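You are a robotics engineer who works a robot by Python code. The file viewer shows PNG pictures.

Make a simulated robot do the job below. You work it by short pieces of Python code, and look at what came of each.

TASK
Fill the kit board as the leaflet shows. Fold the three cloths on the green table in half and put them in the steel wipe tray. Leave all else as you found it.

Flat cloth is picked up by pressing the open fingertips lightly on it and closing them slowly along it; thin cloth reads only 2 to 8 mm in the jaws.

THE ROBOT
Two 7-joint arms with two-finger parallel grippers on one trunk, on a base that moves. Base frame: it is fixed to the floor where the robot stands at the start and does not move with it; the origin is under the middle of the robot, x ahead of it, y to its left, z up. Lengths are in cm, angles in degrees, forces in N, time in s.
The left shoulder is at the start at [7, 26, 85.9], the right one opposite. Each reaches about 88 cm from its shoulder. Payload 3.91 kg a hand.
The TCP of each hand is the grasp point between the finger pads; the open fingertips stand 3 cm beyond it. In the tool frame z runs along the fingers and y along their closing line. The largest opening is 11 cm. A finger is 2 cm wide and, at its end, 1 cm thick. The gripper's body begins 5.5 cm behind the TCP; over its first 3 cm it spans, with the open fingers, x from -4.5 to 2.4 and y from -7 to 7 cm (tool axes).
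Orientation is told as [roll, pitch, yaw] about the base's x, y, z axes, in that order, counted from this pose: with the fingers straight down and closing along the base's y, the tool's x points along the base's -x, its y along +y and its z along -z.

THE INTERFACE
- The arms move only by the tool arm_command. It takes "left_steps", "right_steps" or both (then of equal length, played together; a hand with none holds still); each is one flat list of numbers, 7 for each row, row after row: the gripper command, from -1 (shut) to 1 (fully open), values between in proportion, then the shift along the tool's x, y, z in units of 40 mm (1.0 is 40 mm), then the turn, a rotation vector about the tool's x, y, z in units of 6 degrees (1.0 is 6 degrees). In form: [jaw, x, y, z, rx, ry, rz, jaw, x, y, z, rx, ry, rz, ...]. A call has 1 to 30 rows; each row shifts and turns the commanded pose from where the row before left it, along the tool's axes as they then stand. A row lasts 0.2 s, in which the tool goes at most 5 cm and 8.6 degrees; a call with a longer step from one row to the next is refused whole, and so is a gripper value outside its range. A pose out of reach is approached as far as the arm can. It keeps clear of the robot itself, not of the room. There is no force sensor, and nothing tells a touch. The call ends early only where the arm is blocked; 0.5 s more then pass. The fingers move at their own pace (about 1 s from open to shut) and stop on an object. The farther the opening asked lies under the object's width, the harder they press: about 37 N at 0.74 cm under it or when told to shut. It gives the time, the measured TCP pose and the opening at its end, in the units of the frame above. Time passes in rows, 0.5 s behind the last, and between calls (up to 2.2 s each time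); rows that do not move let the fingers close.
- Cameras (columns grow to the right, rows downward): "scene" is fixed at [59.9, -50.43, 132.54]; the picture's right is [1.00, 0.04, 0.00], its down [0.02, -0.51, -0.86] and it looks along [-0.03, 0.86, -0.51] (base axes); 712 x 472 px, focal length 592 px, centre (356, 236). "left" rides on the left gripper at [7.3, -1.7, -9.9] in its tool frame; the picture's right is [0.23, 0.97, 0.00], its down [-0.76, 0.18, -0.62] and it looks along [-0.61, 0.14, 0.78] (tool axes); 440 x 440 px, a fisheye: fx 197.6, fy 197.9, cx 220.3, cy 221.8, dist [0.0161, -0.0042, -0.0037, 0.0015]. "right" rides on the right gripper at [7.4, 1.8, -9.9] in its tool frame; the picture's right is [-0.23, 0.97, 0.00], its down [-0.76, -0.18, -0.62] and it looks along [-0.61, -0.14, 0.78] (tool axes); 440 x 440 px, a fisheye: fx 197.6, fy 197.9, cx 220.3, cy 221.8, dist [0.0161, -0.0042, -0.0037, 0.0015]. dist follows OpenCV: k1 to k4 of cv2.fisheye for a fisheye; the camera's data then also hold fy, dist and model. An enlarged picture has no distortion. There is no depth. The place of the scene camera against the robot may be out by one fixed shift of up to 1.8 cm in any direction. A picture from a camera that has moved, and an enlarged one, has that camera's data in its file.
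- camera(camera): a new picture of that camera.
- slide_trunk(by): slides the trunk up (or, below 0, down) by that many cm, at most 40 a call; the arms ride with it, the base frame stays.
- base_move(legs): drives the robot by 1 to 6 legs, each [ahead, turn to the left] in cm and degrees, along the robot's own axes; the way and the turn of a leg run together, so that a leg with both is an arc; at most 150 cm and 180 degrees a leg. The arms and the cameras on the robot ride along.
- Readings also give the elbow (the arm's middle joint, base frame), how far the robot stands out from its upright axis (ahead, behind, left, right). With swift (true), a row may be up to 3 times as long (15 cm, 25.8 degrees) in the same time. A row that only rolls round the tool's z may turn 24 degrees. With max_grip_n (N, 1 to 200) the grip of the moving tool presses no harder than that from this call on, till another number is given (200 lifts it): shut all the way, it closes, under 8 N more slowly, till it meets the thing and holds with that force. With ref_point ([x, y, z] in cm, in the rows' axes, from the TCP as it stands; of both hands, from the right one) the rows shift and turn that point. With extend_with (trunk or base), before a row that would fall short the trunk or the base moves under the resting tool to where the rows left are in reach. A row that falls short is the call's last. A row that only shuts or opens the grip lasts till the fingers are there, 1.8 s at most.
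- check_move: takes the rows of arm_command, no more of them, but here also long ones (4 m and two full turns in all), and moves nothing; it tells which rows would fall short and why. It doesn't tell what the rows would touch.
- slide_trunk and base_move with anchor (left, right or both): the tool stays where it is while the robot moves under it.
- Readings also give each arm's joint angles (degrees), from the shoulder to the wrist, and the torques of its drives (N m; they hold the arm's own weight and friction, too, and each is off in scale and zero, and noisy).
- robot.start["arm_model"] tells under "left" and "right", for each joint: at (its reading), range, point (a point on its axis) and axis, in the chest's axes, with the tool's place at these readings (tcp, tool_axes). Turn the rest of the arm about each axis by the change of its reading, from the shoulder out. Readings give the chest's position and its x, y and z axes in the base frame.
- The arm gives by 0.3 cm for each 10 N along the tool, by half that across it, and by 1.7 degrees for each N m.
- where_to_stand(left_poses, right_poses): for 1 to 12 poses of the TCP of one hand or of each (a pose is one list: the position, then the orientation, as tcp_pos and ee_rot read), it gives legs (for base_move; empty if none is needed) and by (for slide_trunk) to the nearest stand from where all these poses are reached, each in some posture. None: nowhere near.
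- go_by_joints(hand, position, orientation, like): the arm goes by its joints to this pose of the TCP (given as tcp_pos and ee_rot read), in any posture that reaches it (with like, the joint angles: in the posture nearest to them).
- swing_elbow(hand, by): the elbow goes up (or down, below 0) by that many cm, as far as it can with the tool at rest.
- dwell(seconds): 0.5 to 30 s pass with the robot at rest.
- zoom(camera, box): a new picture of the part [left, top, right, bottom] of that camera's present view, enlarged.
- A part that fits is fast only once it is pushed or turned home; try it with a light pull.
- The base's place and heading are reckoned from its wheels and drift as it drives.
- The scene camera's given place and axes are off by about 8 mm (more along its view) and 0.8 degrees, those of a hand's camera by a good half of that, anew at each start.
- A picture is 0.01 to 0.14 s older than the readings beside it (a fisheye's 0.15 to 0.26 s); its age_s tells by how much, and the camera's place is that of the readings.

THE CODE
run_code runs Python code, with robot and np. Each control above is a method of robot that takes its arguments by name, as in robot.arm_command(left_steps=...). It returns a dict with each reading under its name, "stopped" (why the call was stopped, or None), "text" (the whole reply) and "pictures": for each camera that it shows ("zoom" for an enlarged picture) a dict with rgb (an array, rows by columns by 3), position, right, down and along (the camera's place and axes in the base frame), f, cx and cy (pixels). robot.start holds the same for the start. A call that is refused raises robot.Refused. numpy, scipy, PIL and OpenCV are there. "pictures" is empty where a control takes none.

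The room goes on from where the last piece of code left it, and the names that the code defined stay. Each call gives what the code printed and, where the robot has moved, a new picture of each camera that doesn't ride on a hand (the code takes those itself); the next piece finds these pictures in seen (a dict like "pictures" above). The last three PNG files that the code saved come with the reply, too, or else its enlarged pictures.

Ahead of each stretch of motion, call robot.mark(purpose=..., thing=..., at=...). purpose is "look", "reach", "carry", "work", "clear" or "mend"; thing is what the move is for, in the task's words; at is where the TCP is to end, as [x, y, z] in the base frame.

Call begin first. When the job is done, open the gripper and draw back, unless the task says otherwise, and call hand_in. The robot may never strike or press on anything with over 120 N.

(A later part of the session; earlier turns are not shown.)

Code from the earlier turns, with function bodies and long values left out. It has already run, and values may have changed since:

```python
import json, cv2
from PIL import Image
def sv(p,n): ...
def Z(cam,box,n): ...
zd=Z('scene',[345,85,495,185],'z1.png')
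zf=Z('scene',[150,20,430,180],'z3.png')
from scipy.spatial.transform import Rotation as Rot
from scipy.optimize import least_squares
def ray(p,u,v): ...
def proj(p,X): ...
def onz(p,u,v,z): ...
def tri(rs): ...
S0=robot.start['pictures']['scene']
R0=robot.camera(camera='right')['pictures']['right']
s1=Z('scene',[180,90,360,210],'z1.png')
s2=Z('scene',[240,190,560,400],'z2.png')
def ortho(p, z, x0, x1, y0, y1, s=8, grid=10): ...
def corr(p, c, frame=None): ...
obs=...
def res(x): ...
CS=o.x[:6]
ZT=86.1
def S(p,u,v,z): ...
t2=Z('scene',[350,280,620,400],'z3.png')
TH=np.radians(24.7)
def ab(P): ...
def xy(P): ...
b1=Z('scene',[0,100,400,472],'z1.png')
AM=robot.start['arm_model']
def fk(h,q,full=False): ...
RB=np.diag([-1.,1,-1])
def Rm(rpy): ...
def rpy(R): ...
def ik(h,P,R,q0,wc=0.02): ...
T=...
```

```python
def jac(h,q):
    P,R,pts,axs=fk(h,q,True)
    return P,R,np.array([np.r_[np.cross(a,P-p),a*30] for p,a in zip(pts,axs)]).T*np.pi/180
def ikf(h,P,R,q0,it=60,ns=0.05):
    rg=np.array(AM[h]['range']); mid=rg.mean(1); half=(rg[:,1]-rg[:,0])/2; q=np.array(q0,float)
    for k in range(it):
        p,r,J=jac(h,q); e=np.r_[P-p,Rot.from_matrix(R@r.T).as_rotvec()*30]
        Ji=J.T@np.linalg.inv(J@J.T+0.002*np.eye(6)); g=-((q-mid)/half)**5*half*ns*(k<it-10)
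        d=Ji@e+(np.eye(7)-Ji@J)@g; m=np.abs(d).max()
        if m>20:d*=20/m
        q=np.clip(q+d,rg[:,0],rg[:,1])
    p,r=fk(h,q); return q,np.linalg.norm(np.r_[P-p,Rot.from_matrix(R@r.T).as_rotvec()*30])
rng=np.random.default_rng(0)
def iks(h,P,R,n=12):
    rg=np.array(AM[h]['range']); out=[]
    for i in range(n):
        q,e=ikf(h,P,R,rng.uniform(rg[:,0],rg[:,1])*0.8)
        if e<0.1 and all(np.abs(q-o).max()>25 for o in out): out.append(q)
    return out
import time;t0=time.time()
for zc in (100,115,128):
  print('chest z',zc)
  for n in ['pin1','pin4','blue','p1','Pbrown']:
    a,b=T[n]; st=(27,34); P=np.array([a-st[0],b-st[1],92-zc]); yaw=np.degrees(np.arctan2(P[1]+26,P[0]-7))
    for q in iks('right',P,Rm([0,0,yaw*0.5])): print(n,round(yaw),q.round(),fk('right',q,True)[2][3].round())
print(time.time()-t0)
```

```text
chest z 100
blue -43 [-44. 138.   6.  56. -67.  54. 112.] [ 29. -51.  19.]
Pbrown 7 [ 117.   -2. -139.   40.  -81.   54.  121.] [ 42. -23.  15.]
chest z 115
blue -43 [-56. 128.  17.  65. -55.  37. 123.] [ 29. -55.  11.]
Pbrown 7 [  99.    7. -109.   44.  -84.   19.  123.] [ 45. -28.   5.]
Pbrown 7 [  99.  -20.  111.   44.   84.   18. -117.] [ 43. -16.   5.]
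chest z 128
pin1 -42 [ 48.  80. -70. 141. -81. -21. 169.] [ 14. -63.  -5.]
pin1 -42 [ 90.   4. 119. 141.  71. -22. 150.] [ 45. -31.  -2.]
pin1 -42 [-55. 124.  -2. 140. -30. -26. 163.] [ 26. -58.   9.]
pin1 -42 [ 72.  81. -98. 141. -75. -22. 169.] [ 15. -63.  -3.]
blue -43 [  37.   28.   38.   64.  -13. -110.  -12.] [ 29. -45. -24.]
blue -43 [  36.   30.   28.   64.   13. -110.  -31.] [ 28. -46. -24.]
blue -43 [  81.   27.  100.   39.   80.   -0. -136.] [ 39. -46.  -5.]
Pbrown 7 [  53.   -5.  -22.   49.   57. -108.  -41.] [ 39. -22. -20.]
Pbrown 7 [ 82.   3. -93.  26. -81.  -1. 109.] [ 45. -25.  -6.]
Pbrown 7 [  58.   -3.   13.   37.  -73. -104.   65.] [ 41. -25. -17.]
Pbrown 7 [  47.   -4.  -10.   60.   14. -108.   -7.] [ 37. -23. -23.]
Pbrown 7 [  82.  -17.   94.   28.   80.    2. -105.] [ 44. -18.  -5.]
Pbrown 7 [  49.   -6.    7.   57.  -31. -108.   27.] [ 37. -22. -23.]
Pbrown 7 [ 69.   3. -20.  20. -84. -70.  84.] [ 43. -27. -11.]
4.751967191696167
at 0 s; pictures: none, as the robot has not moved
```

```python
def bfk(h,Q):
    m=AM[h]; N=len(Q); R=np.tile(np.eye(3),(N,1,1)); t=np.zeros((N,3)); pts=[];axs=[]
    for i in range(7):
        a=np.array(m['axis'][i]);a=a/np.linalg.norm(a); p=np.array(m['point'][i])
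        pts.append(R@p+t); axs.append(R@a)
        th=np.radians(Q[:,i]-m['at'][i])[:,None,None]; K=np.array([[0,-a[2],a[1]],[a[2],0,-a[0]],[-a[1],a[0],0]])
        Ri=np.eye(3)+np.sin(th)*K+(1-np.cos(th))*(K@K); ti=p-Ri@p
        t=t+np.einsum('nij,nj->ni',R,ti); R=R@Ri
    return R@np.array(m['tcp'])+t,R@np.array(m['tool_axes']).T,np.stack(pts,1),np.stack(axs,1)
def bik(h,P,R,Q,it=70,ns=0.15):
    rg=np.array(AM[h]['range']); mid=rg.mean(1); half=(rg[:,1]-rg[:,0])/2; Q=np.array(np.broadcast_to(Q,(len(P),7)),float)
    for k in range(it+1):
        p,r,pts,axs=bfk(h,Q); e=np.c_[P-p,Rot.from_matrix(R@r.transpose(0,2,1)).as_rotvec()*30]
        if k==it:break
        J=np.concatenate([np.cross(axs,p[:,None]-pts),axs*30],2).transpose(0,2,1)*np.pi/180
        Ji=J.transpose(0,2,1)@np.linalg.inv(J@J.transpose(0,2,1)+0.002*np.eye(6)); g=-((Q-mid)/half)**5*half*ns*(k<it-12)
        d=(Ji@e[...,None]+(np.eye(7)-Ji@J)@g[...,None])[...,0]; m=np.abs(d).max(1,keepdims=True); d*=np.minimum(1,15/np.maximum(m,1e-9))
        Q=np.clip(Q+d,rg[:,0],rg[:,1])
    return Q,np.linalg.norm(e,axis=1),np.minimum(Q-rg[:,0],rg[:,1]-Q).min(1),pts[:,3]
def RT(yaw,tilt): return Rm([0,-tilt,yaw])
print(RT(0,20)[:,2])
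xs=np.arange(75,15,-5); ys=np.arange(20,-75,-7.5)
for zc in (125,135,142):
  for tilt in (0,15,25):
    G=[(x,y) for x in xs for y in ys]
    P=np.array([[x,y,92-zc] for x,y in G]); R=np.array([RT(np.degrees(np.arctan2(y+26,x+10)),tilt) for x,y in G])
    Q,e,mg,el=bik('right',P,R,[20,15,0,70,0,-90,0])
    print('zc',zc,'tilt',tilt,'ys',ys)
    M=np.where(e<0.1,mg,-1).reshape(len(xs),-1)
    for x,row in zip(xs,M): print('%3d'%x,' '.join('  .' if v<0 else '%3d'%v for v in row))
```

```text
[ 0.342  0.    -0.94 ]
zc 125 tilt 0 ys [ 20.   12.5   5.   -2.5 -10.  -17.5 -25.  -32.5 -40.  -47.5 -55.  -62.5 -70. ]
 75   .   .   .   .   .   .   .   .   .   .   .   .   .
 70   .   .   .   5  11  10   8   9  12  20   .   .   .
 65   .   .   0   5   2   0   .   .   1   6  13   .   .
 60   .   .   0   .   .   .   .   .   .   .   3  12   .
 55   .   .   .   .   .   .   .   .   .   .   .   3  14
 50   .   .   .   .   .   .   .   .   .   .   .   .   5
 45   .   .   .   .   .   .   .   .   .   .   .   .   .
 40   .   .   .   .   .   .   .   .   .   .   .   .   .
 35   .   .   .   .   .   .   .   .   .   .   .   .   .
 30   .   .   .   .   .   .   .   .   .   .   .   .   .
 25   .   .   .   .   .   .   .   .   .   .   .   .   .
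 20   .   .   .   .   .   .   .   .   .   .   .   .   .
zc 125 tilt 15 ys [ 20.   12.5   5.   -2.5 -10.  -17.5 -25.  -32.5 -40.  -47.5 -55.  -62.5 -70. ]
 75   .   .   .   7  14  18  23  25  28  28   .   .   .
 70   .   .   4   8  12  16  15  15  17  21  28   .   .
 65   .   .   2   8  10   8   7   8  10  13  18  26   .
 60   .   .   4   7   4   2   2   2   4   6  11  17  26
 55   .   .   6   2   .   .   .   .   .   1   5  10  18
 50   .   2   1   .   .   .   .   .   .   .   0   5  12
 45   .   2   .   .   .   .   .   .   .   .   .   1   7
 40   .   .   .   .   .   .   .   .   .   .   .   .   4
 35   .   .   .   .   .   .   .   .   .   .   .   .   0
 30   0   .   .   .   .   .   .   .   .   .   .   .   .
 25   .   .   .   .   .   .   .   .   .   .   .   .   .
 20   .   .   .   .   .   .   .   .   .   .   .   .   .
zc 125 tilt 25 ys [ 20.   12.5   5.   -2.5 -10.  -17.5 -25.  -32.5 -40.  -47.5 -55.  -62.5 -70. ]
 75   .   .   3  13  16  20  23  27  32  37  30   .   .
 70   .   .   8  11  14  18  22  22  24  27  32  38   .
 65   .   3   6  10  15  16  15  16  17  20  24  30  38
 60   .   1   7  13  12  11  10  11  12  15  18  23  31
 55   .   2  10  10   8   6   6   6   8  10  13  18  24
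 50   .   6  10   6   4   3   3   3   4   6   9  13  19
 45   .   9   6   3   1   0   0   0   1   3   5  10  15
 40   2   7   3   1   .   .   0   0   0   0   2   6  12
 35   3   5   1   .   .   .   .   .   .   .   0   4   9
 30   5   2   .   .   .   .   .   .   .   0   .   1   6
 25   5   1   .   .   .   .   .   .   .   .   .   .   4
 20   4   .   .   .   .   .   .   .   .   .   .   .   3
zc 135 tilt 0 ys [ 20.   12.5   5.   -2.5 -10.  -17.5 -25.  -32.5 -40.  -47.5 -55.  -62.5 -70. ]
 75   .   .   .   .   .   .   .   .   .   .   .   .   .
 70   .   .   .   .   .  18  23  28  17   .   .   .   .
 65   .   .   .   8  12  15  14  15  17  22   9   .   .
 60   .   .   2   7  10   7   7   7   9  13  19  20   .
 55   .   .   3   7   4   2   1   2   3   6  11  18   .
 50   .   .   6   2   0   .   .   .   .   2   5  11  21
 45   .   0   2   .   .   .   .   .   .   .   1   6  14
 40   .   3   .   .   .   .   .   .   .   .   .   3   9
 35   .   1   .   .   .   .   .   .   .   .   .   0   6
 30   .   .   .   .   .   .   .   .   .   .   .   .   3
 25   .   .   .   .   .   .   .   .   .   .   .   .   1
 20   0   .   .   .   .   .   .   .   .   .   .   .   0
zc 135 tilt 15 ys [ 20.   12.5   5.   -2.5 -10.  -17.5 -25.  -32.5 -40.  -47.5 -55.  -62.5 -70. ]
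 75   .   .   .   .   .  19  24  27  11   .   .   .   .
 70   .   .   .  11  17  20  24  28  32  37  13   .   .
 65   .   .   7  12  15  18  22  23  25  28  34  26   .
 60   .   2   7  11  16  18  18  18  19  22  26  33  22
 55   .   2   8  13  15  14  14  14  15  17  21  26  34
 50   .   3  10  14  12  11  11  11  12  14  16  21  28
 45   .   6  14  11  10   9   9   9   9  11  13  17  23
 40   0   9  12   9   8   8   8   8   8   9  11  14  19
 35   2  12  10   8   8   9   9   9   8   8   9  12  16
 30   4  11   8   8   8   6   4   5   9   7   8  10  14
 25   6  10   7   7   6   1   .   0   4   8   7   9  13
 20   7   9   7   7   2   .   .   .   0   7   6   8  11
zc 135 tilt 25 ys [ 20.   12.5   5.   -2.5 -10.  -17.5 -25.  -32.5 -40.  -47.5 -55.  -62.5 -70. ]
 75   .   .   .   7  18  23  26  30  33  24   .   .   .
 70   .   .   8  16  20  23  25  28  32  36  39   .   .
 65   .   3  12  16  19  21  23  26  29  34  39  43   .
 60   .   8  13  16  18  21  22  24  27  30  34  39  41
 55   1   8  13  17  20  22  23  23  24  26  29  34  40
 50   3   9  15  20  23  22  22  22  22  23  26  29  35
 45   4  11  18  22  21  21  21  20  20  21  23  26  31
 40   6  14  22  20  20  16  15  16  19  19  21  23  28
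 35   8  17  20  19  14  10   8   9  13  18  19  21  25
 30  10  19  18  15   9   5   3   4   7  13  17  20  23
 25  11  19  17  11   4   0   .   0   2   9  16  18  22
 20  12  18  15   8   1   .   .   .   .   5  14  16  20
zc 142 tilt 0 ys [ 20.   12.5   5.   -2.5 -10.  -17.5 -25.  -32.5 -40.  -47.5 -55.  -62.5 -70. ]
 75   .   .   .   .   .   .   .   .   .   .   .   .   .
 70   .   .   .   .   .   .   .   .   .   .   .   .   .
 65   .   .   .   .  14  19  23  28  32   .   .   .   .
 60   .   .   0  10  14  18  19  19  21  26  29   .   .
 55   .   .   4   9  15  14  13  14  15  18  23  30   .
 50   .   .   5  12  12  10  10  10  11  13  17  24  16
 45   .   0   8  11   9   7   7   7   8  10  13  18  27
 40   .   3  11   8   7   6   6   6   6   8  10  15  22
 35   .   6   9   7   6   6   6   6   6   6   8  12  18
 30   .   8   7   6   6   7   7   7   6   6   7  10  15
 25   0   9   7   6   7   9  10   9   7   6   6   8  13
 20   2   8   6   6   8  12  10  12   9   6   6   7  12
zc 142 tilt 15 ys [ 20.   12.5   5.   -2.5 -10.  -17.5 -25.  -32.5 -40.  -47.5 -55.  -62.5 -70. ]
 75   .   .   .   .   .   .   .   .   .   .   .   .   .
 70   .   .   .   .  16  22  26  29  32   .   .   .   .
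 65   .   .   3  14  19  22  25  28  32  36  30   .   .
 60   .   .  10  15  18  21  23  26  29  34  39  33   .
 55   .   5  11  15  18  21  22  24  27  29  33  39  28
 50   .   7  12  17  20  22  23  23  24  26  28  33  41
 45   0   8  14  20  23  22  22  22  22  24  25  29  35
 40   2  10  18  22  22  22  22  22  21  21  23  26  31
 35   4  13  21  21  22  23  22  23  21  19  22  24  28
 30   6  16  21  21  22  18  16  17  21  18  19  23  26
 25   8  18  21  21  17  13  12  13  16  16  17  22  25
 20   9  20  20  21  14  10   8   9  10  12  15  21  24
zc 142 tilt 25 ys [ 20.   12.5   5.   -2.5 -10.  -17.5 -25.  -32.5 -40.  -47.5 -55.  -62.5 -70. ]
 75   .   .   .   .   .  16  23  20   .   .   .   .   .
 70   .   .   .  13  21  25  28  30  33  35   .   .   .
 65   .   .  11  19  23  26  28  30  32  36  40  17   .
 60   .   6  16  21  24  26  27  28  30  33  38  44   .
 55   .  11  17  22  24  25  26  26  28  30  35  41  43
 50   4  13  19  23  26  26  25  23  24  26  31  37  45
 45   6  15  21  27  29  29  24  20  19  21  26  33  42
 40   8  17  25  32  31  27  25  15  11  14  21  29  38
 35  10  20  29  31  25  21  20  12   1   6  15  24  34
 30  12  23  31  26  20   .  15  16   .   .   9  20  31
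 25  14  24  30  22  17  13  12  12  16   .   7  18  29
 20  14  24  28  20  14  11   9  10  13   1   8  17  28
at 0 s; pictures: none, as the robot has not moved
```

```python
T={'pin1':(52.6,-8.8),'pin2':(53.8,-16.4),'pin3':(62.6,-20.2),'pin4':(53.3,29),'dA':(65.6,-8.5),'dC':(77.9,-7.8),'dD':(78.6,-20.5),'red':(64.6,-29.1),'brown':(55.7,-30.6),'blue':(77.4,-32.1),'p1':(93.7,41.1),'p4':(93.8,27.3),'d1':(86.7,41.1),'Pblue':(87,21.6),'Pred':(87,15),'Pbrown':(93.8,15)}
def evalst(a0,b0,ph,zc,tl,tr):
    P=[];R=[]
    c,s=np.cos(np.radians(ph)),np.sin(np.radians(ph))
    for n,(a,b) in T.items():
        x=(a-a0)*c+(b-b0)*s; y=-(a-a0)*s+(b-b0)*c
        ring=n in('red','brown','blue') or n[0]=='P'
        yaw=np.degrees(np.arctan2(y+26,x+10))
        for z in ((89.3,98) if ring else (91,99)):
            P.append([x,y,z-zc]);R.append(RT(yaw,tr if ring else tl))
    return np.array(P),np.array(R)
C=[(a0,b0,ph,zc,tl,10) for a0 in(20,23,26) for b0 in (30,34,38) for ph in (5,15,25) for zc in (136,140) for tl in (15,22)]
PR=[evalst(*c) for c in C]
Q,e,mg,el=bik('right',np.concatenate([p for p,r in PR]),np.concatenate([r for p,r in PR]),[20,15,0,70,0,-90,0])
M=np.where(e<0.1,mg,-1).reshape(len(C),-1,2).min(2)
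print(list(T))
for i in np.argsort(-(M.min(1)+0.2*np.sort(M,1)[:,:4].mean(1)))[:14]: print(C[i],M[i].round().astype(int))
```

```text
['pin1', 'pin2', 'pin3', 'pin4', 'dA', 'dC', 'dD', 'red', 'brown', 'blue', 'p1', 'p4', 'd1', 'Pblue', 'Pred', 'Pbrown']
(20, 34, 15, 140, 22, 10) [ 6  9 13  5 12 17 22 10  7 23 18 24 17 14 13 22]
(23, 38, 5, 140, 22, 10) [ 9 10 15  5 13 19 24 12  9 25 12 21 13 15 14 24]
(26, 38, 5, 140, 15, 10) [ 4  3  7  4  5 10 16 10  7 23 12 18 11 12 11 19]
(23, 34, 15, 140, 22, 10) [ 3  9 12  3 11 15 20  8  6 20 19 23 16 11 10 18]
(20, 38, 15, 140, 22, 10) [ 9 10 14  2 12 18 24 13  9 18 21 26 18 13 13 22]
(26, 34, 5, 140, 15, 10) [ 4  3  5  4  4  9 14  8  5 19  3 16  8 13 12 19]
(26, 38, 5, 140, 22, 10) [ 6 10 13  2 12 17 22 10  7 23 15 20 13 12 11 19]
(20, 38, 5, 136, 22, 10) [ 4  4  9  3  6 14 21  8  4 23  8 20 11 13 12 23]
(20, 38, 15, 140, 15, 10) [ 3  4  8  4  5 12 19 13  9 18 20 25 17 13 13 22]
(26, 34, 5, 140, 22, 10) [ 2 10 12  6 12 16 20  8  5 19 11 18 11 13 12 19]
(23, 34, 15, 140, 15, 10) [ 5  2  5  4  4  9 14  8  6 20 17 22 15 11 10 18]
(26, 34, 15, 140, 15, 10) [ 3  2  4  2  3  7 12  7  5 17 15 19 15  9  8 14]
(20, 30, 25, 140, 22, 10) [ 2  8 10  3 10 14 19  7  4 18 23 27 20 11 10 17]
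(20, 30, 25, 140, 15, 10) [ 3  2  4  5  3  8 13  7  4 18 22 22 19 11 10 17]
at 0 s; pictures: none, as the robot has not moved
```

```python
ST={}
def upd(r,show=True):
    ST.update({k:v for k,v in r.items() if k not in('pictures','text')})
    if show: print('t',r.get('time_s'),'stop',r.get('stopped'),'| R',r.get('right_tcp_pos'),r.get('right_ee_rot'),r.get('right_width'),r.get('right_joint angles'),'| L',r.get('left_tcp_pos'),r.get('left_ee_rot'),r.get('left_width'),r.get('left_joint angles'),'| chest',r.get('chest position'),r.get('robot x, y, heading'))
    return r
robot.mark(purpose='reach',thing='gudgeon pin',at=[36.3,48.6,100])
r=upd(robot.slide_trunk(by=40)); r=upd(robot.slide_trunk(by=14.5)); print(r['text'])
L1=robot.camera(camera='left')['pictures']['left']; R1=robot.camera(camera='right')['pictures']['right']
def big(p,n,k=2): Image.fromarray(cv2.resize(p['rgb'],None,fx=k,fy=k,interpolation=cv2.INTER_CUBIC)).save(n)
big(L1,'z1.png');big(R1,'z2.png')
```

```text
t 5.3 stop None | R [31.37, -4.25, 148.23] [0.0, 0.0, 0.0] 11.0 [155.2, 6.8, -116.2, 80.7, 82.3, 115.3, -37.5] | L [48.01, 41.22, 139.66] [0.0, 0.1, 0.0] 11.0 [154.2, 1.8, 132.0, 73.2, 82.9, 72.2, -142.9] | chest [-0.0, 0.03, 125.93] [-0.07, 0.0, -0.0]
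t 7.7 stop None | R [31.45, -4.27, 162.66] [0.0, 0.0, 0.0] 11.0 [155.2, 6.7, -116.3, 80.8, 82.6, 115.2, -37.3] | L [48.15, 41.24, 154.13] [0.0, 0.1, 0.0] 11.0 [154.0, 1.9, 131.9, 73.0, 83.0, 72.1, -142.8] | chest [0.08, 0.01, 140.45] [-0.07, 0.0, -0.0]
time_s: 7.7
left_tcp_pos: [48.15, 41.24, 154.13]
left_ee_rot: [0.0, 0.1, 0.0]
left_width: 11.0
left_joint angles: [154.0, 1.9, 131.9, 73.0, 83.0, 72.1, -142.8]
left_joint torques: [12.4, -2.96, -2.1, -8.33, 0.24, 0.03, 0.49]
left_elbow: [25.4, 29.6, 173.5]
right_tcp_pos: [31.45, -4.27, 162.66]
right_ee_rot: [0.0, 0.0, 0.0]
right_width: 11.0
right_joint angles: [155.2, 6.7, -116.3, 80.8, 82.6, 115.2, -37.3]
right_joint torques: [12.55, 5.04, 6.63, -5.57, -0.28, -0.2, -0.16]
right_elbow: [24.1, -27.7, 174.3]
trunk travel left (down, up): [-91.4, 2.6]
robot x, y, heading: [-0.07, 0.0, -0.0]
stands out: [54.0, 28.0, 52.0, 35.0]
chest position: [0.08, 0.01, 140.45]
chest axes: [[1.0, 0.0, -0.0006], [0.0, 1.0, -0.0001], [0.0006, 0.0001, 1.0]]
at 8 s; pictures: scene, z1.png, z2.png
```

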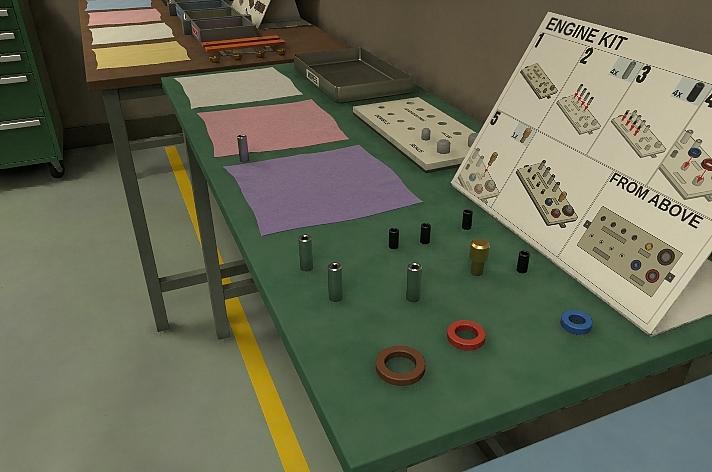

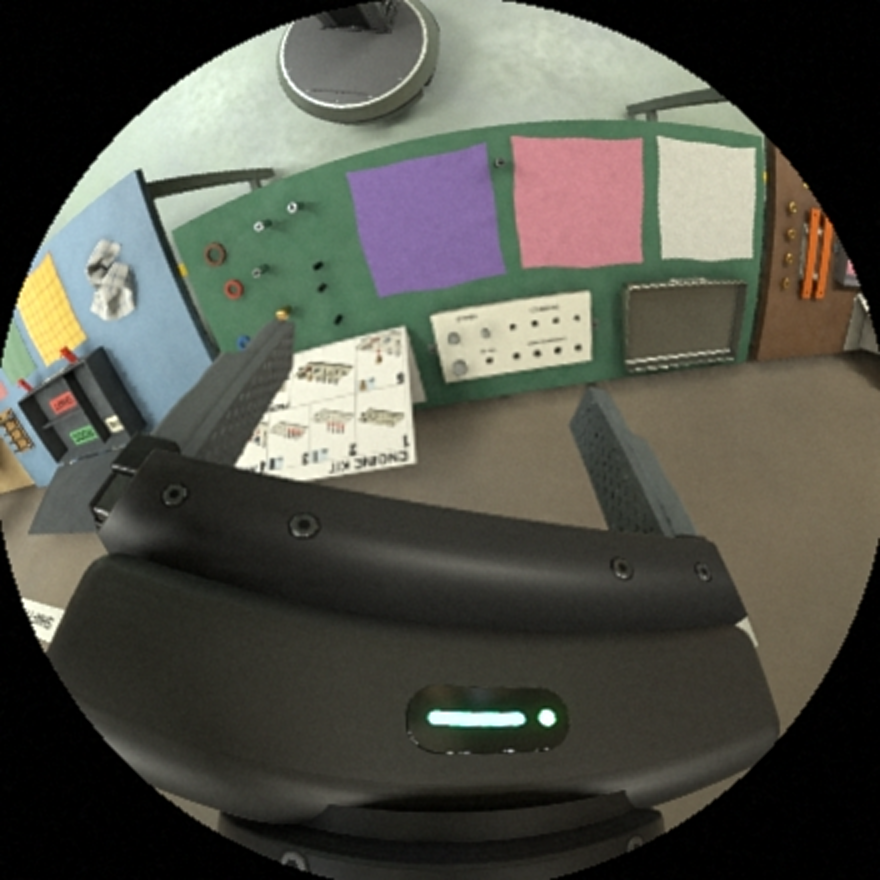

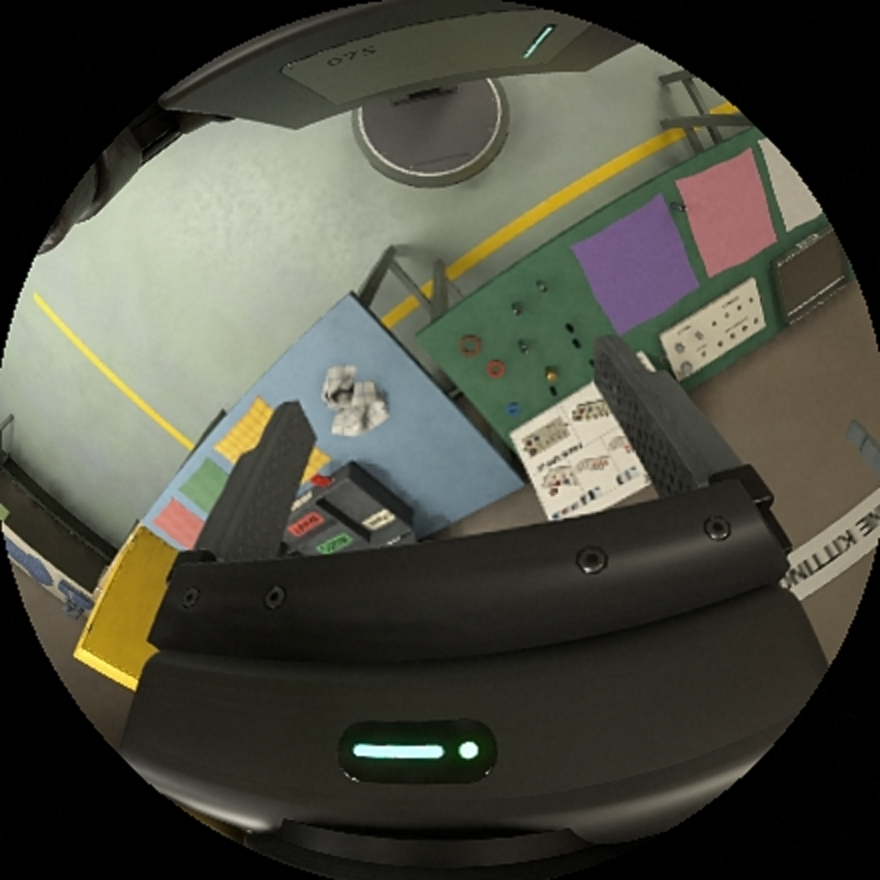

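```python
def ZZ(cam,box,n=None,k=2,flip=False):
    p=robot.zoom(camera=cam,box=[float(b) for b in box])['pictures']['zoom']
    if n:
        im=p['rgb'][::-1,::-1] if flip else p['rgb']
        Image.fromarray(cv2.resize(np.ascontiguousarray(im),None,fx=k,fy=k,interpolation=cv2.INTER_CUBIC)).save(n)
    return p
r1a=ZZ('right',[255,205,320,270],'z1.png',flip=True)
l1a=ZZ('left',[212,125,302,215],'z2.png')
l1b=ZZ('left',[305,120,380,195],'z3.png')
l1c=ZZ('left',[90,85,190,185]); l1d=ZZ('left',[165,55,265,155]); l1e=ZZ('left',[245,55,385,150])
r1b=ZZ('right',[220,130,310,220]); r1c=ZZ('right',[325,130,390,195])
S1=seen['scene']
```

```text
at 8 s; pictures: z1.png, z2.png, z3.png
```

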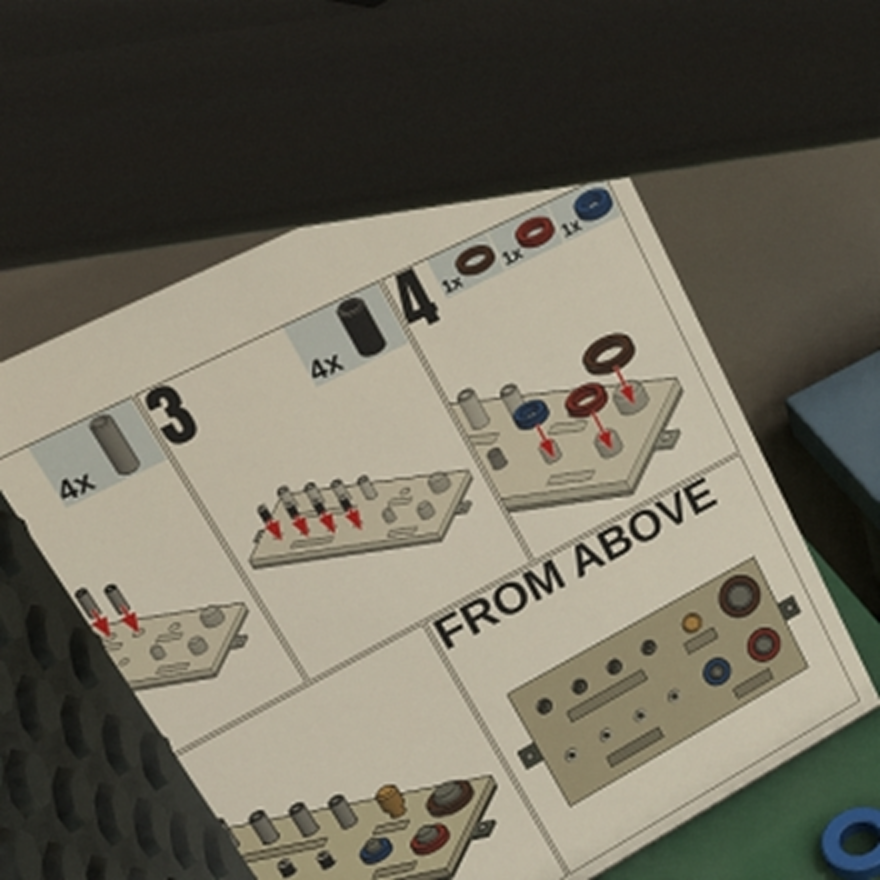

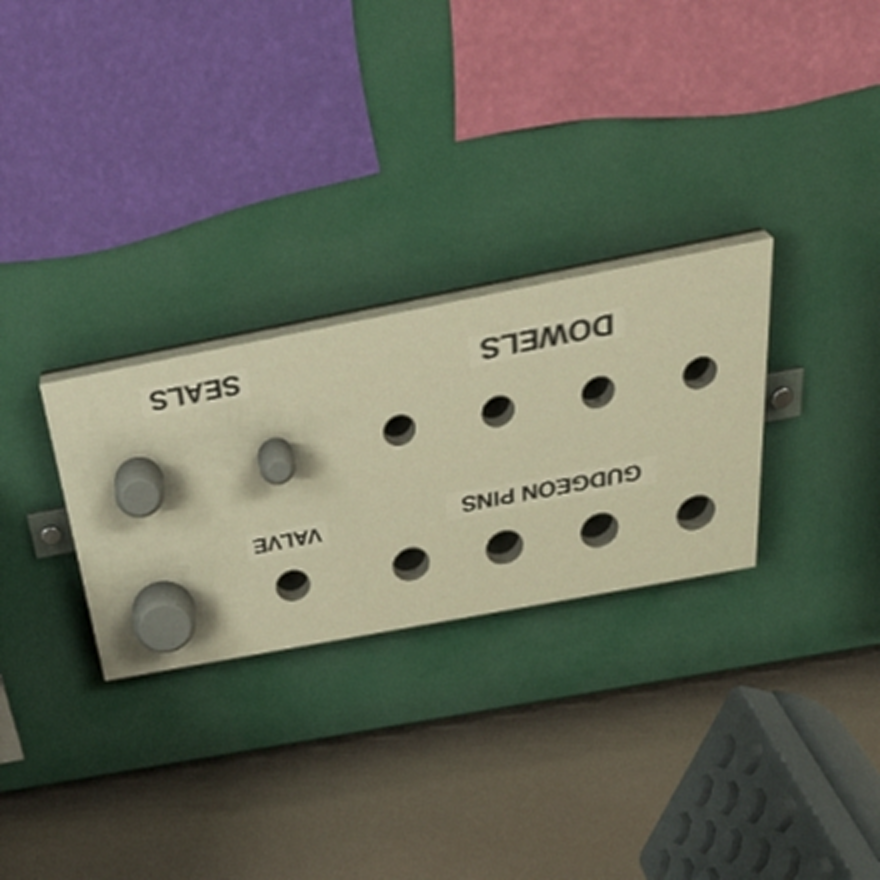

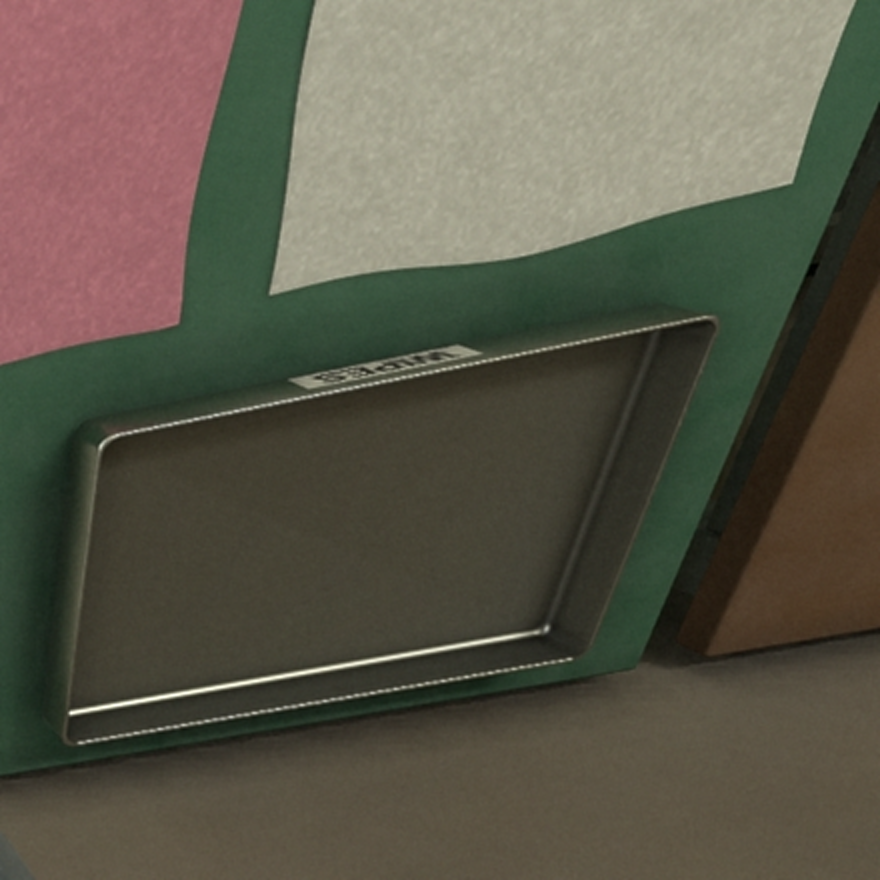

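```python
big(l1c,'z1.png');big(r1b,'z2.png');big(r1c,'z3.png')
```

```text
at 8 s; pictures: z1.png, z2.png, z3.png
```

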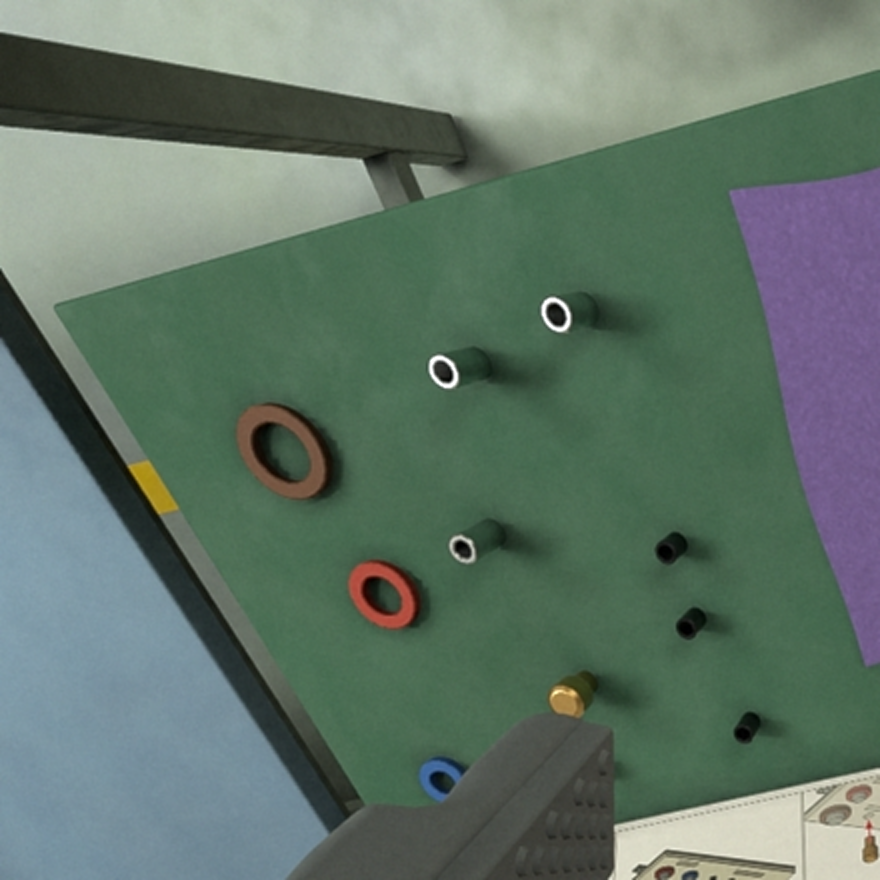

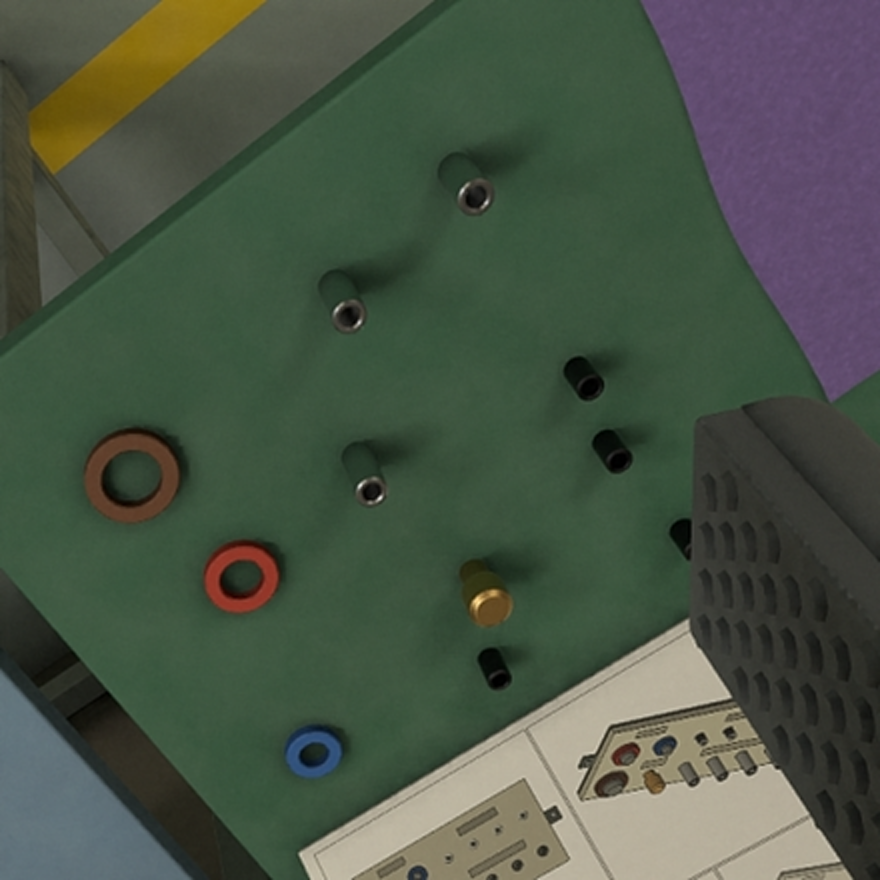

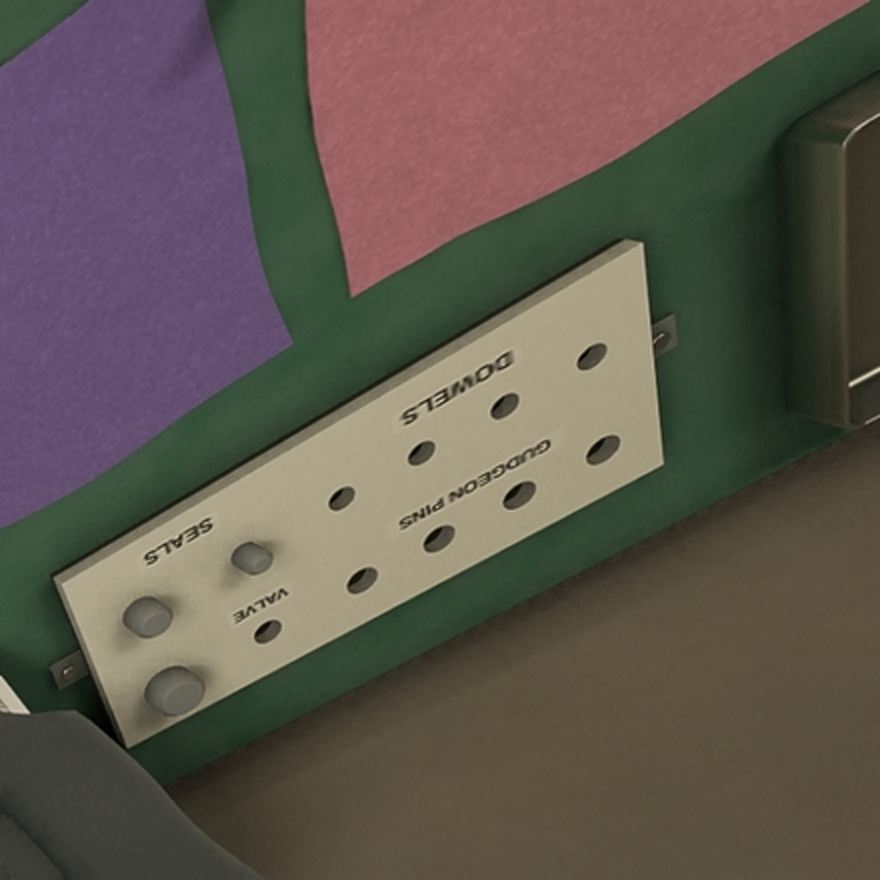

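```python
def add(n,*o): obs.setdefault(n,[]).extend(o)
H=lambda c,p,u,v:(c,p,u/2,v/2)
add('purpB',H('l',l1c,730,190)); add('purpC',H('l',l1c,865,666),('s',s2,407,30))
add('purpD',H('l',l1a,379,173),H('r',r1c,293,344)); add('pinkC',H('l',l1a,456,141),H('r',r1c,351,298))
add('pinkD',H('l',l1b,181,324),('s',s1,520,37))
add('pin1',H('l',l1c,556,314),H('r',r1b,475,196)); add('pin2',H('l',l1c,444,371),H('r',r1b,349,316)); add('pin3',H('l',l1c,462.5,549),H('r',r1b,371,491))
add('bFL',H('l',l1a,773,238),H('r',r1c,642,242)); add('bFR',('s',zd,386,375),H('l',l1a,40,385),H('r',r1c,58,583)); add('bBL',('s',zd,349,58),H('l',l1a,755,567),H('r',r1c,664,464)); add('bBR',H('l',l1a,105,681),H('r',r1c,127,748))
add('d1',H('l',l1a,699.5,372),H('r',r1c,591.5,356))
for n,s_,l_,r_ in [('d2',(219,137),(597.5,391.5),(504,406)),('d3',(265,171),(498,411),(421.5,453)),('d4',(314,206),(399,430),(341.5,498.5)),('p1',(311,86),(695.5,512),(603,449)),('p2',(358,116),(599,529),(519,495)),('p3',(408,148),(504,546.5),(438.5,539)),('p4',(461,182),(410.5,564),(361.5,580.5)),('v',(533,229),(293,585),(267,631))]:
    add(n,('s',zd,*s_),H('l',l1a,*l_),H('r',r1c,*r_))
add('Rbrown',('s',t2,133,295),H('l',l1c,281,451),H('r',r1b,132,477)); add('Rred',('s',t2,307,216),H('l',l1c,382,595),H('r',r1b,241.5,578)); add('Rblue',('s',t2,598,182),H('r',r1b,314,753))
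add('dA',('s',s2,343,91),H('l',l1c,668,550),H('r',r1b,590,386)); add('dB',('s',s2,413,80),H('l',l1c,688,626),H('r',r1b,618,459)); add('dC',('s',s2,507,50),H('l',l1c,744,731)); add('dD',('s',s2,632,142),H('r',r1b,498,677))
add('valve',('s',s2,534,120),H('l',l1c,567,701),H('r',r1b,490,608))
add('Pblue',('s',zd,385,207),H('l',l1a,275,467),H('r',r1c,256,560)); add('Pred',('s',zd,467,264),H('l',l1a,139,495),H('r',r1c,152,620)); add('Pbrown',H('l',l1a,163,623),H('r',r1c,180,693))
names=list(obs)
X0=np.array([tri([ray(*o[1:]) for o in obs[n]])[0] for n in names])
BRD=['bFL','bFR','bBL','bBR','d1','d2','d3','d4','p1','p2','p3','p4','v']
def res(x):
    C={'s':x[:6],'l':x[6:12],'r':x[12:18]}; zt,zp,zb=x[18:21]; X=x[21:].reshape(-1,3); r=[]; cache={}
    for n,P in zip(names,X):
        for c,p,u,v in obs[n]:
            if id(p) not in cache: cache[id(p)]=corr(p,C[c])
            r+=list((proj(cache[id(p)],P)-[u,v])/1.0)
        if n[:4] in('purp','pink'): r.append((P[2]-zt)/0.1)
        if n[:3]=='pin' and n[3]!='k': r.append((P[2]-zp)/0.02)
        if n in BRD: r.append((P[2]-zb)/0.02)
    r+=list((proj(corr(s1,C['s']),[48.05,35.2,96.74])-[456,168])/3)
    r+=list(C['s'][:3]/1.2)+list(C['s'][3:]/0.6)
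    for c in 'lr': r+=list(C[c][:3]/0.3)+list(C[c][3:]/0.35)
    return np.array(r)
o=least_squares(res,np.r_[np.zeros(18),86,91,88,X0.ravel()],loss='soft_l1')
print(o.x[:18].reshape(3,6),o.x[18:21],o.cost,np.abs(o.fun).max(),o.fun.std())
W=dict(zip(names,o.x[21:].reshape(-1,3)))
for n in names: print(n,W[n],ab(W[n]))
CS=o.x[:6];CL=o.x[6:12];CR=o.x[12:18]
```

```text
[[ 0.348  2.025  1.288 -0.601  0.015  0.383]
 [-0.021  0.457  0.39   0.102 -0.14  -0.274]
 [-0.072  0.028  0.251  0.303  0.022  0.41 ]] [86.251 90.853 87.848] 22.981705280894317 2.3414888394338504 0.4708923839874125
purpA [33.132 45.513 86.288] [49.119 27.504 86.288]
purpB [44.015 22.092 86.26 ] [49.22   1.678 86.26 ]
purpD [57.081 56.316 86.221] [75.391 27.311 86.221]
pinkA [30.6   49.595 86.248] [48.525 32.271 86.248]
pinkC [55.039 59.089 86.253] [74.695 30.684 86.253]
pin4 [36.391 48.535 90.851] [53.343 28.888 90.851]
pin1 [51.405 14.091 90.856] [52.59  -8.679 90.856]
pin2 [55.628  7.671 90.849] [ 53.744 -16.276  90.849]
pin3 [65.078  7.832 90.856] [ 62.396 -20.078  90.856]
bFL [55.327 73.608 87.852] [81.024 43.754 87.852]
d1 [61.491 73.206 87.851] [86.456 40.813 87.851]
purpC [67.887 32.723 86.248] [75.349  1.362 86.248]
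pinkD [45.319 83.279 86.237] [75.973 56.722 86.237]
bFR [69.071 43.697 87.846] [81.011 10.836 87.846]
bBL [69.814 80.305 87.845] [96.983 43.785 87.845]
bBR [83.569 50.42  87.848] [96.992 10.886 87.848]
d2 [63.427 69.023 87.85 ] [86.466 36.204 87.85 ]
d3 [65.335 64.864 87.846] [86.461 31.628 87.846]
d4 [67.25  60.692 87.849] [86.458 27.038 87.849]
p1 [67.82  76.113 87.847] [93.42  40.81  87.847]
p2 [69.747 71.939 87.849] [93.427 36.212 87.849]
p3 [71.686 67.771 87.849] [93.446 31.615 87.849]
p4 [73.622 63.612 87.849] [93.467 27.028 87.849]
v [76.064 58.264 87.847] [93.452 21.149 87.847]
Rbrown [63.126 -4.327 87.004] [ 55.543 -30.31   87.004]
Rred [70.586  0.623 86.998] [ 64.389 -28.929  86.998]
Rblue [83.439  3.261 86.94 ] [ 77.168 -31.904  86.94 ]
dA [62.942 19.702 88.817] [65.416 -8.402 88.817]
dB [67.343 21.08  88.859] [69.99  -8.989 88.859]
dC [73.707 25.204 88.813] [77.496 -7.902 88.813]
dD [79.451 14.145 88.911] [ 78.093 -20.349  88.911]
valve [73.601 13.635 90.638] [ 72.565 -18.368  90.638]
Pblue [69.672 55.104 89.935] [86.324 20.949 89.935]
Pred [72.384 49.281 89.913] [86.355 14.525 89.913]
Pbrown [78.741 52.231 89.511] [93.362 14.549 89.511]
at 8 s; pictures: none, as the robot has not moved
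```

```python
tg=xy([22,36]); d=np.hypot(*tg); an=np.degrees(np.arctan2(tg[1],tg[0])); print(tg,d,an)
robot.mark(purpose='reach',thing='gudgeon pin',at=[36.4,48.5,100])
r=upd(robot.base_move(legs=[[0,an],[d,0],[0,34.7-an]])); print(r['text'])
L2=robot.camera(camera='left')['pictures']['left']; R2=robot.camera(camera='right')['pictures']['right']
big(L2,'z1.png');big(R2,'z2.png')
```

```text
[ 4.944 41.899] 42.19004621945797 83.27043438516148
t 16.6 stop None | R [32.15, 57.46, 162.71] [0.0, 0.0, 35.3] 11.0 [155.2, 6.8, -116.1, 80.9, 82.5, 115.3, -37.2] | L [19.57, 104.26, 154.26] [0.0, 0.0, 35.3] 11.0 [154.1, 2.0, 132.3, 72.8, 83.2, 72.3, -142.3] | chest [4.08, 42.9, 140.46] [4.38, 43.0, 35.4]
time_s: 16.6
left_tcp_pos: [19.57, 104.26, 154.26]
left_ee_rot: [0.0, 0.0, 35.3]
left_width: 11.0
left_joint angles: [154.1, 2.0, 132.3, 72.8, 83.2, 72.3, -142.3]
left_joint torques: [11.33, -3.33, -2.7, -7.94, 0.26, -0.11, 0.39]
left_elbow: [7.6, 81.8, 173.5]
right_tcp_pos: [32.15, 57.46, 162.71]
right_ee_rot: [0.0, 0.0, 35.3]
right_width: 11.0
right_joint angles: [155.2, 6.8, -116.1, 80.9, 82.5, 115.3, -37.2]
right_joint torques: [12.51, 4.92, 5.79, -5.21, -0.17, -0.27, -0.15]
right_elbow: [39.7, 34.2, 174.3]
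trunk travel left (down, up): [-91.5, 2.5]
robot x, y, heading: [4.38, 43.0, 35.4]
stands out: [54.0, 28.0, 52.0, 35.0]
chest position: [4.08, 42.9, 140.46]
chest axes: [[0.8165, 0.5773, -0.0002], [-0.5773, 0.8165, 0.0004], [0.0004, -0.0002, 1.0]]
at 17 s; pictures: scene, z1.png, z2.png
```

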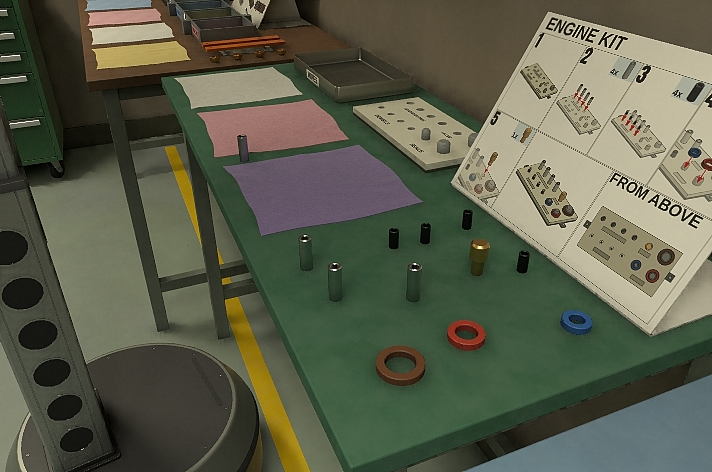

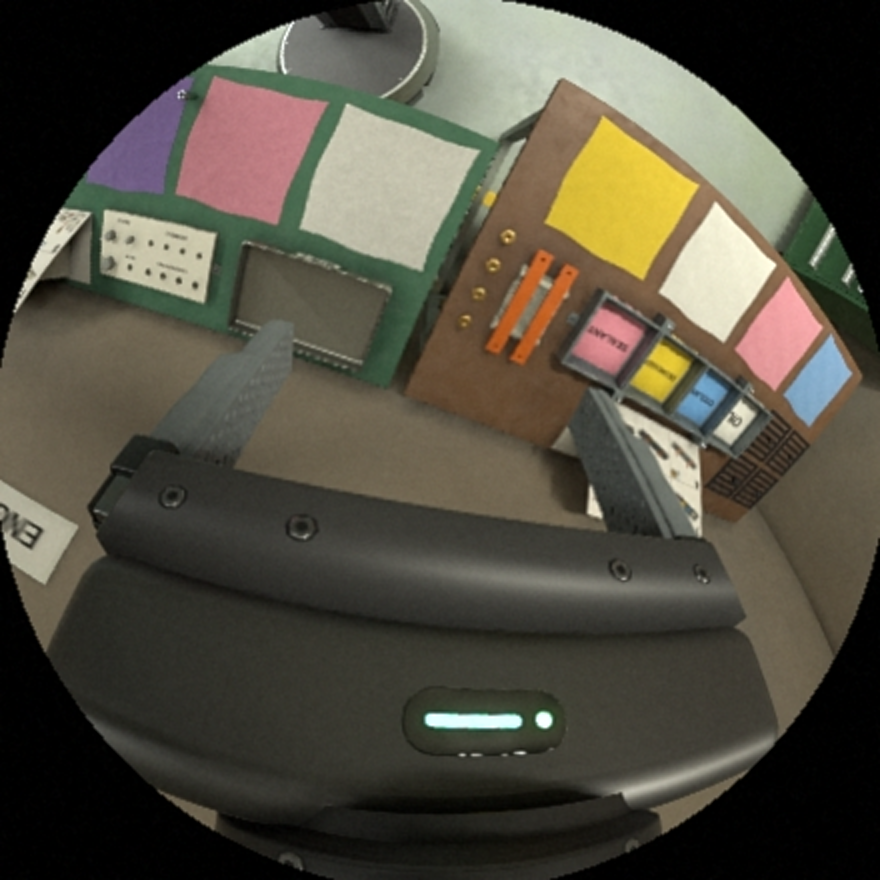

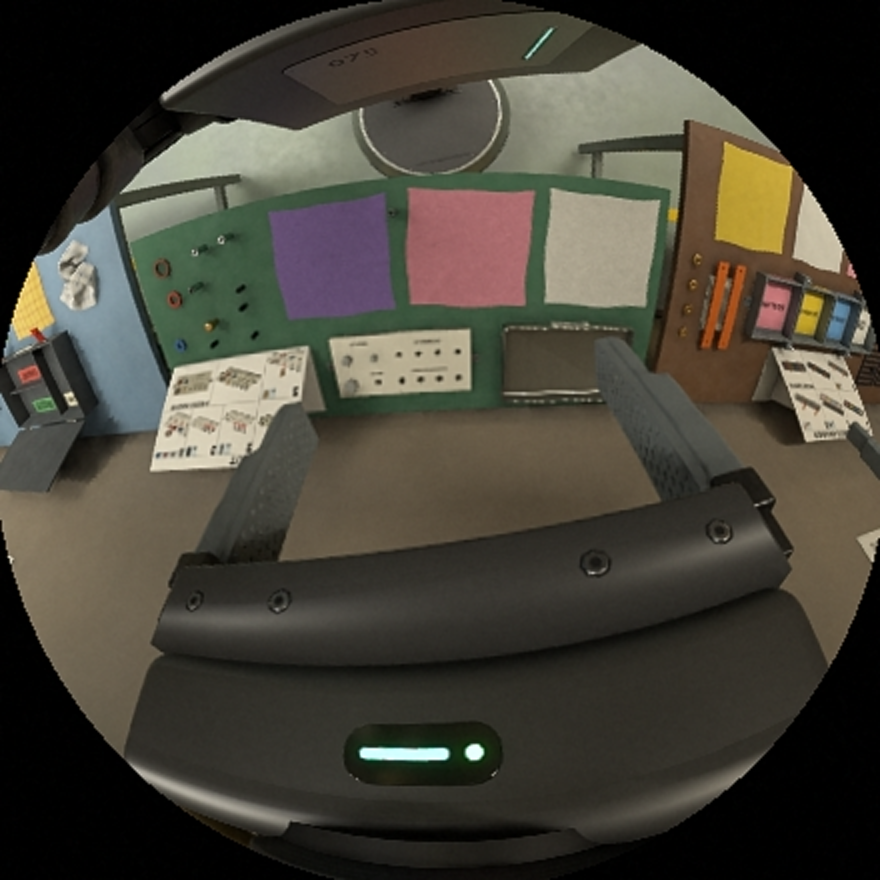

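```python
from scipy.ndimage import map_coordinates, gaussian_filter1d
def projN(p,X):
    D=np.asarray(X,float)-p['position']; c=np.stack([D@p['right'],D@p['down'],D@p['along']],-1)
    return np.stack([p['cx']+p['f']*c[...,0]/c[...,2],p['cy']+p['f']*c[...,1]/c[...,2]],-1)
def samp(p,uv,ch=None):
    g=p['rgb'].astype(float); g=g.mean(2) if ch is None else g@np.array(ch,float)
    return map_coordinates(g,[uv[...,1]-0.5,uv[...,0]-0.5],order=1,mode='constant',cval=np.nan)
def fitcirc(p,C,r,sign=1,w=0.35,ch=None,angs=None,it=3,fixr=False):
    C=np.array(C,float); A=np.radians(np.arange(0,360,4) if angs is None else angs); r0=r
    for k in range(it):
        rs=r+np.linspace(-w,w,71); U=np.stack([np.cos(A),np.sin(A),0*A],1)
        X=C+U[:,None]*rs[None,:,None]; g=samp(p,projN(p,X),ch); ok=~np.isnan(g).any(1)
        if ok.sum()<8: return None
        d=sign*gaussian_filter1d(g[ok],1.5,axis=1,order=1) if sign else np.abs(gaussian_filter1d(g[ok],1.5,axis=1,order=1))
        i=np.clip(d.argmax(1),1,69); j=np.arange(len(i)); den=d[j,i-1]-2*d[j,i]+d[j,i+1]
        off=np.clip(0.5*(d[j,i-1]-d[j,i+1])/np.minimum(den,-1e-9),-1,1); re=rs[i]+off*(rs[1]-rs[0]); E=C[:2]+U[ok,:2]*re[:,None]
        o=least_squares(lambda x:np.linalg.norm(E-x[:2],axis=1)-(r0 if fixr else x[2]),[C[0],C[1],r],loss='cauchy',f_scale=0.02)
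        C[:2]=o.x[:2]; r=r0 if fixr else o.x[2]; w=max(w*0.6,0.1)
    return C,r,float(np.median(np.abs(o.fun))),float((np.abs(o.fun)<0.03).mean())
def ZA(cam,X,rad,n=None,cc=None,base=None,minh=36):
    b=base or robot.camera(camera=cam)['pictures'][cam]
    q=corr(b,cc if cc is not None else {'right':CR,'left':CL,'scene':CS}[cam]); X=np.array(X,float)
    c=proj(q,X); h=max(rad/np.linalg.norm(X-q['position'])*b['f'],minh if cam!='scene' else 39)
    if cam=='scene': box=[c[0]-h*1.508,c[1]-h,c[0]+h*1.508,c[1]+h]
    else: box=[c[0]-h,c[1]-h,c[0]+h,c[1]+h]
    Hh,Ww=b['rgb'].shape[:2]; box=[max(0,box[0]),max(0,box[1]),min(Ww,box[2]),min(Hh,box[3])]
    return ZZ(cam,box,n,k=2 if cam!='scene' else 1.3)
def circ(C,r,n=60):
    A=np.linspace(0,2*np.pi,n); return np.array(C)+r*np.stack([np.cos(A),np.sin(A),0*A],1)
def overlay(p,curves,n,k=2,flip=False):
    im=cv2.resize(p['rgb'],None,fx=k,fy=k,interpolation=cv2.INTER_CUBIC)
    for c in curves:
        uv=projN(p,c)*k-0.5
        if np.abs(uv).max()<1e4: cv2.polylines(im,[np.round(uv*16).astype(np.int32)],False,(0,255,255),1,cv2.LINE_AA,4)
    if flip: im=np.ascontiguousarray(im[::-1,::-1])
    if n: Image.fromarray(im).save(n)
    return im
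HOLES=['p1','p2','p3','p4','d1','d2','d3','d4','v']
ZB=87.85
for h in HOLES: print(h,fitcirc(corr(l1a,CL),W[h],0.85),fitcirc(corr(zd,CS),W[h],0.85))
r2a=ZZ('right',[162,145,240,223]); r2b=ZZ('right',[68,105,143,180],'z2.png'); r2c=ZZ('right',[160,70,235,145],'z3.png')
overlay(corr(r2a,CR),[circ(W[h],0.85) for h in HOLES],'z1.png')
```

```text
p1 (array([67.861, 76.163, 87.847]), np.float64(0.8967441395314951), 0.01743895879042079, 0.6777777777777778) (array([67.851, 76.117, 87.847]), np.float64(0.9093353000204646), 0.01598383095340794, 0.7777777777777778)
p2 (array([69.794, 71.986, 87.849]), np.float64(0.8981240244727002), 0.02141105330797638, 0.7111111111111111) (array([69.773, 71.956, 87.849]), np.float64(0.9145110925066346), 0.013137247172603783, 0.7777777777777778)
p3 (array([71.708, 67.817, 87.849]), np.float64(0.8924616864390463), 0.014676331830056843, 0.7666666666666667) (array([71.696, 67.776, 87.849]), np.float64(0.9109214334288644), 0.013153754451291577, 0.7777777777777778)
p4 (array([73.638, 63.66 , 87.849]), np.float64(0.8998399757724611), 0.015447795737314862, 0.7666666666666667) (array([73.617, 63.624, 87.849]), np.float64(0.9112202014543119), 0.01432703481512737, 0.8)
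d1 (array([61.517, 73.245, 87.851]), np.float64(0.7495603291895341), 0.015272988133453902, 0.7222222222222222) (array([61.515, 73.189, 87.851]), np.float64(0.755896436309249), 0.013770853276135142, 0.7777777777777778)
d2 (array([63.448, 69.068, 87.85 ]), np.float64(0.7464547524530535), 0.01249772447339359, 0.8444444444444444) (array([63.435, 69.022, 87.85 ]), np.float64(0.759127491027847), 0.012672127501533348, 0.7444444444444445)
d3 (array([65.382, 64.903, 87.846]), np.float64(0.7473361187956774), 0.013256452780643413, 0.8555555555555555) (array([65.353, 64.869, 87.846]), np.float64(0.7594871621525914), 0.012157499025054419, 0.8222222222222222)
d4 (array([67.295, 60.736, 87.849]), np.float64(0.748805275691002), 0.014414366245176502, 0.8) (array([67.273, 60.699, 87.849]), np.float64(0.7622512675087388), 0.013945153018736056, 0.8)
v (array([76.118, 58.303, 87.847]), np.float64(0.8484144464270783), 0.013449669929353092, 0.7777777777777778) (array([76.082, 58.284, 87.847]), np.float64(0.8583857742101667), 0.01467363962470386, 0.8444444444444444)
at 17 s; pictures: z2.png, z3.png, z1.png
```

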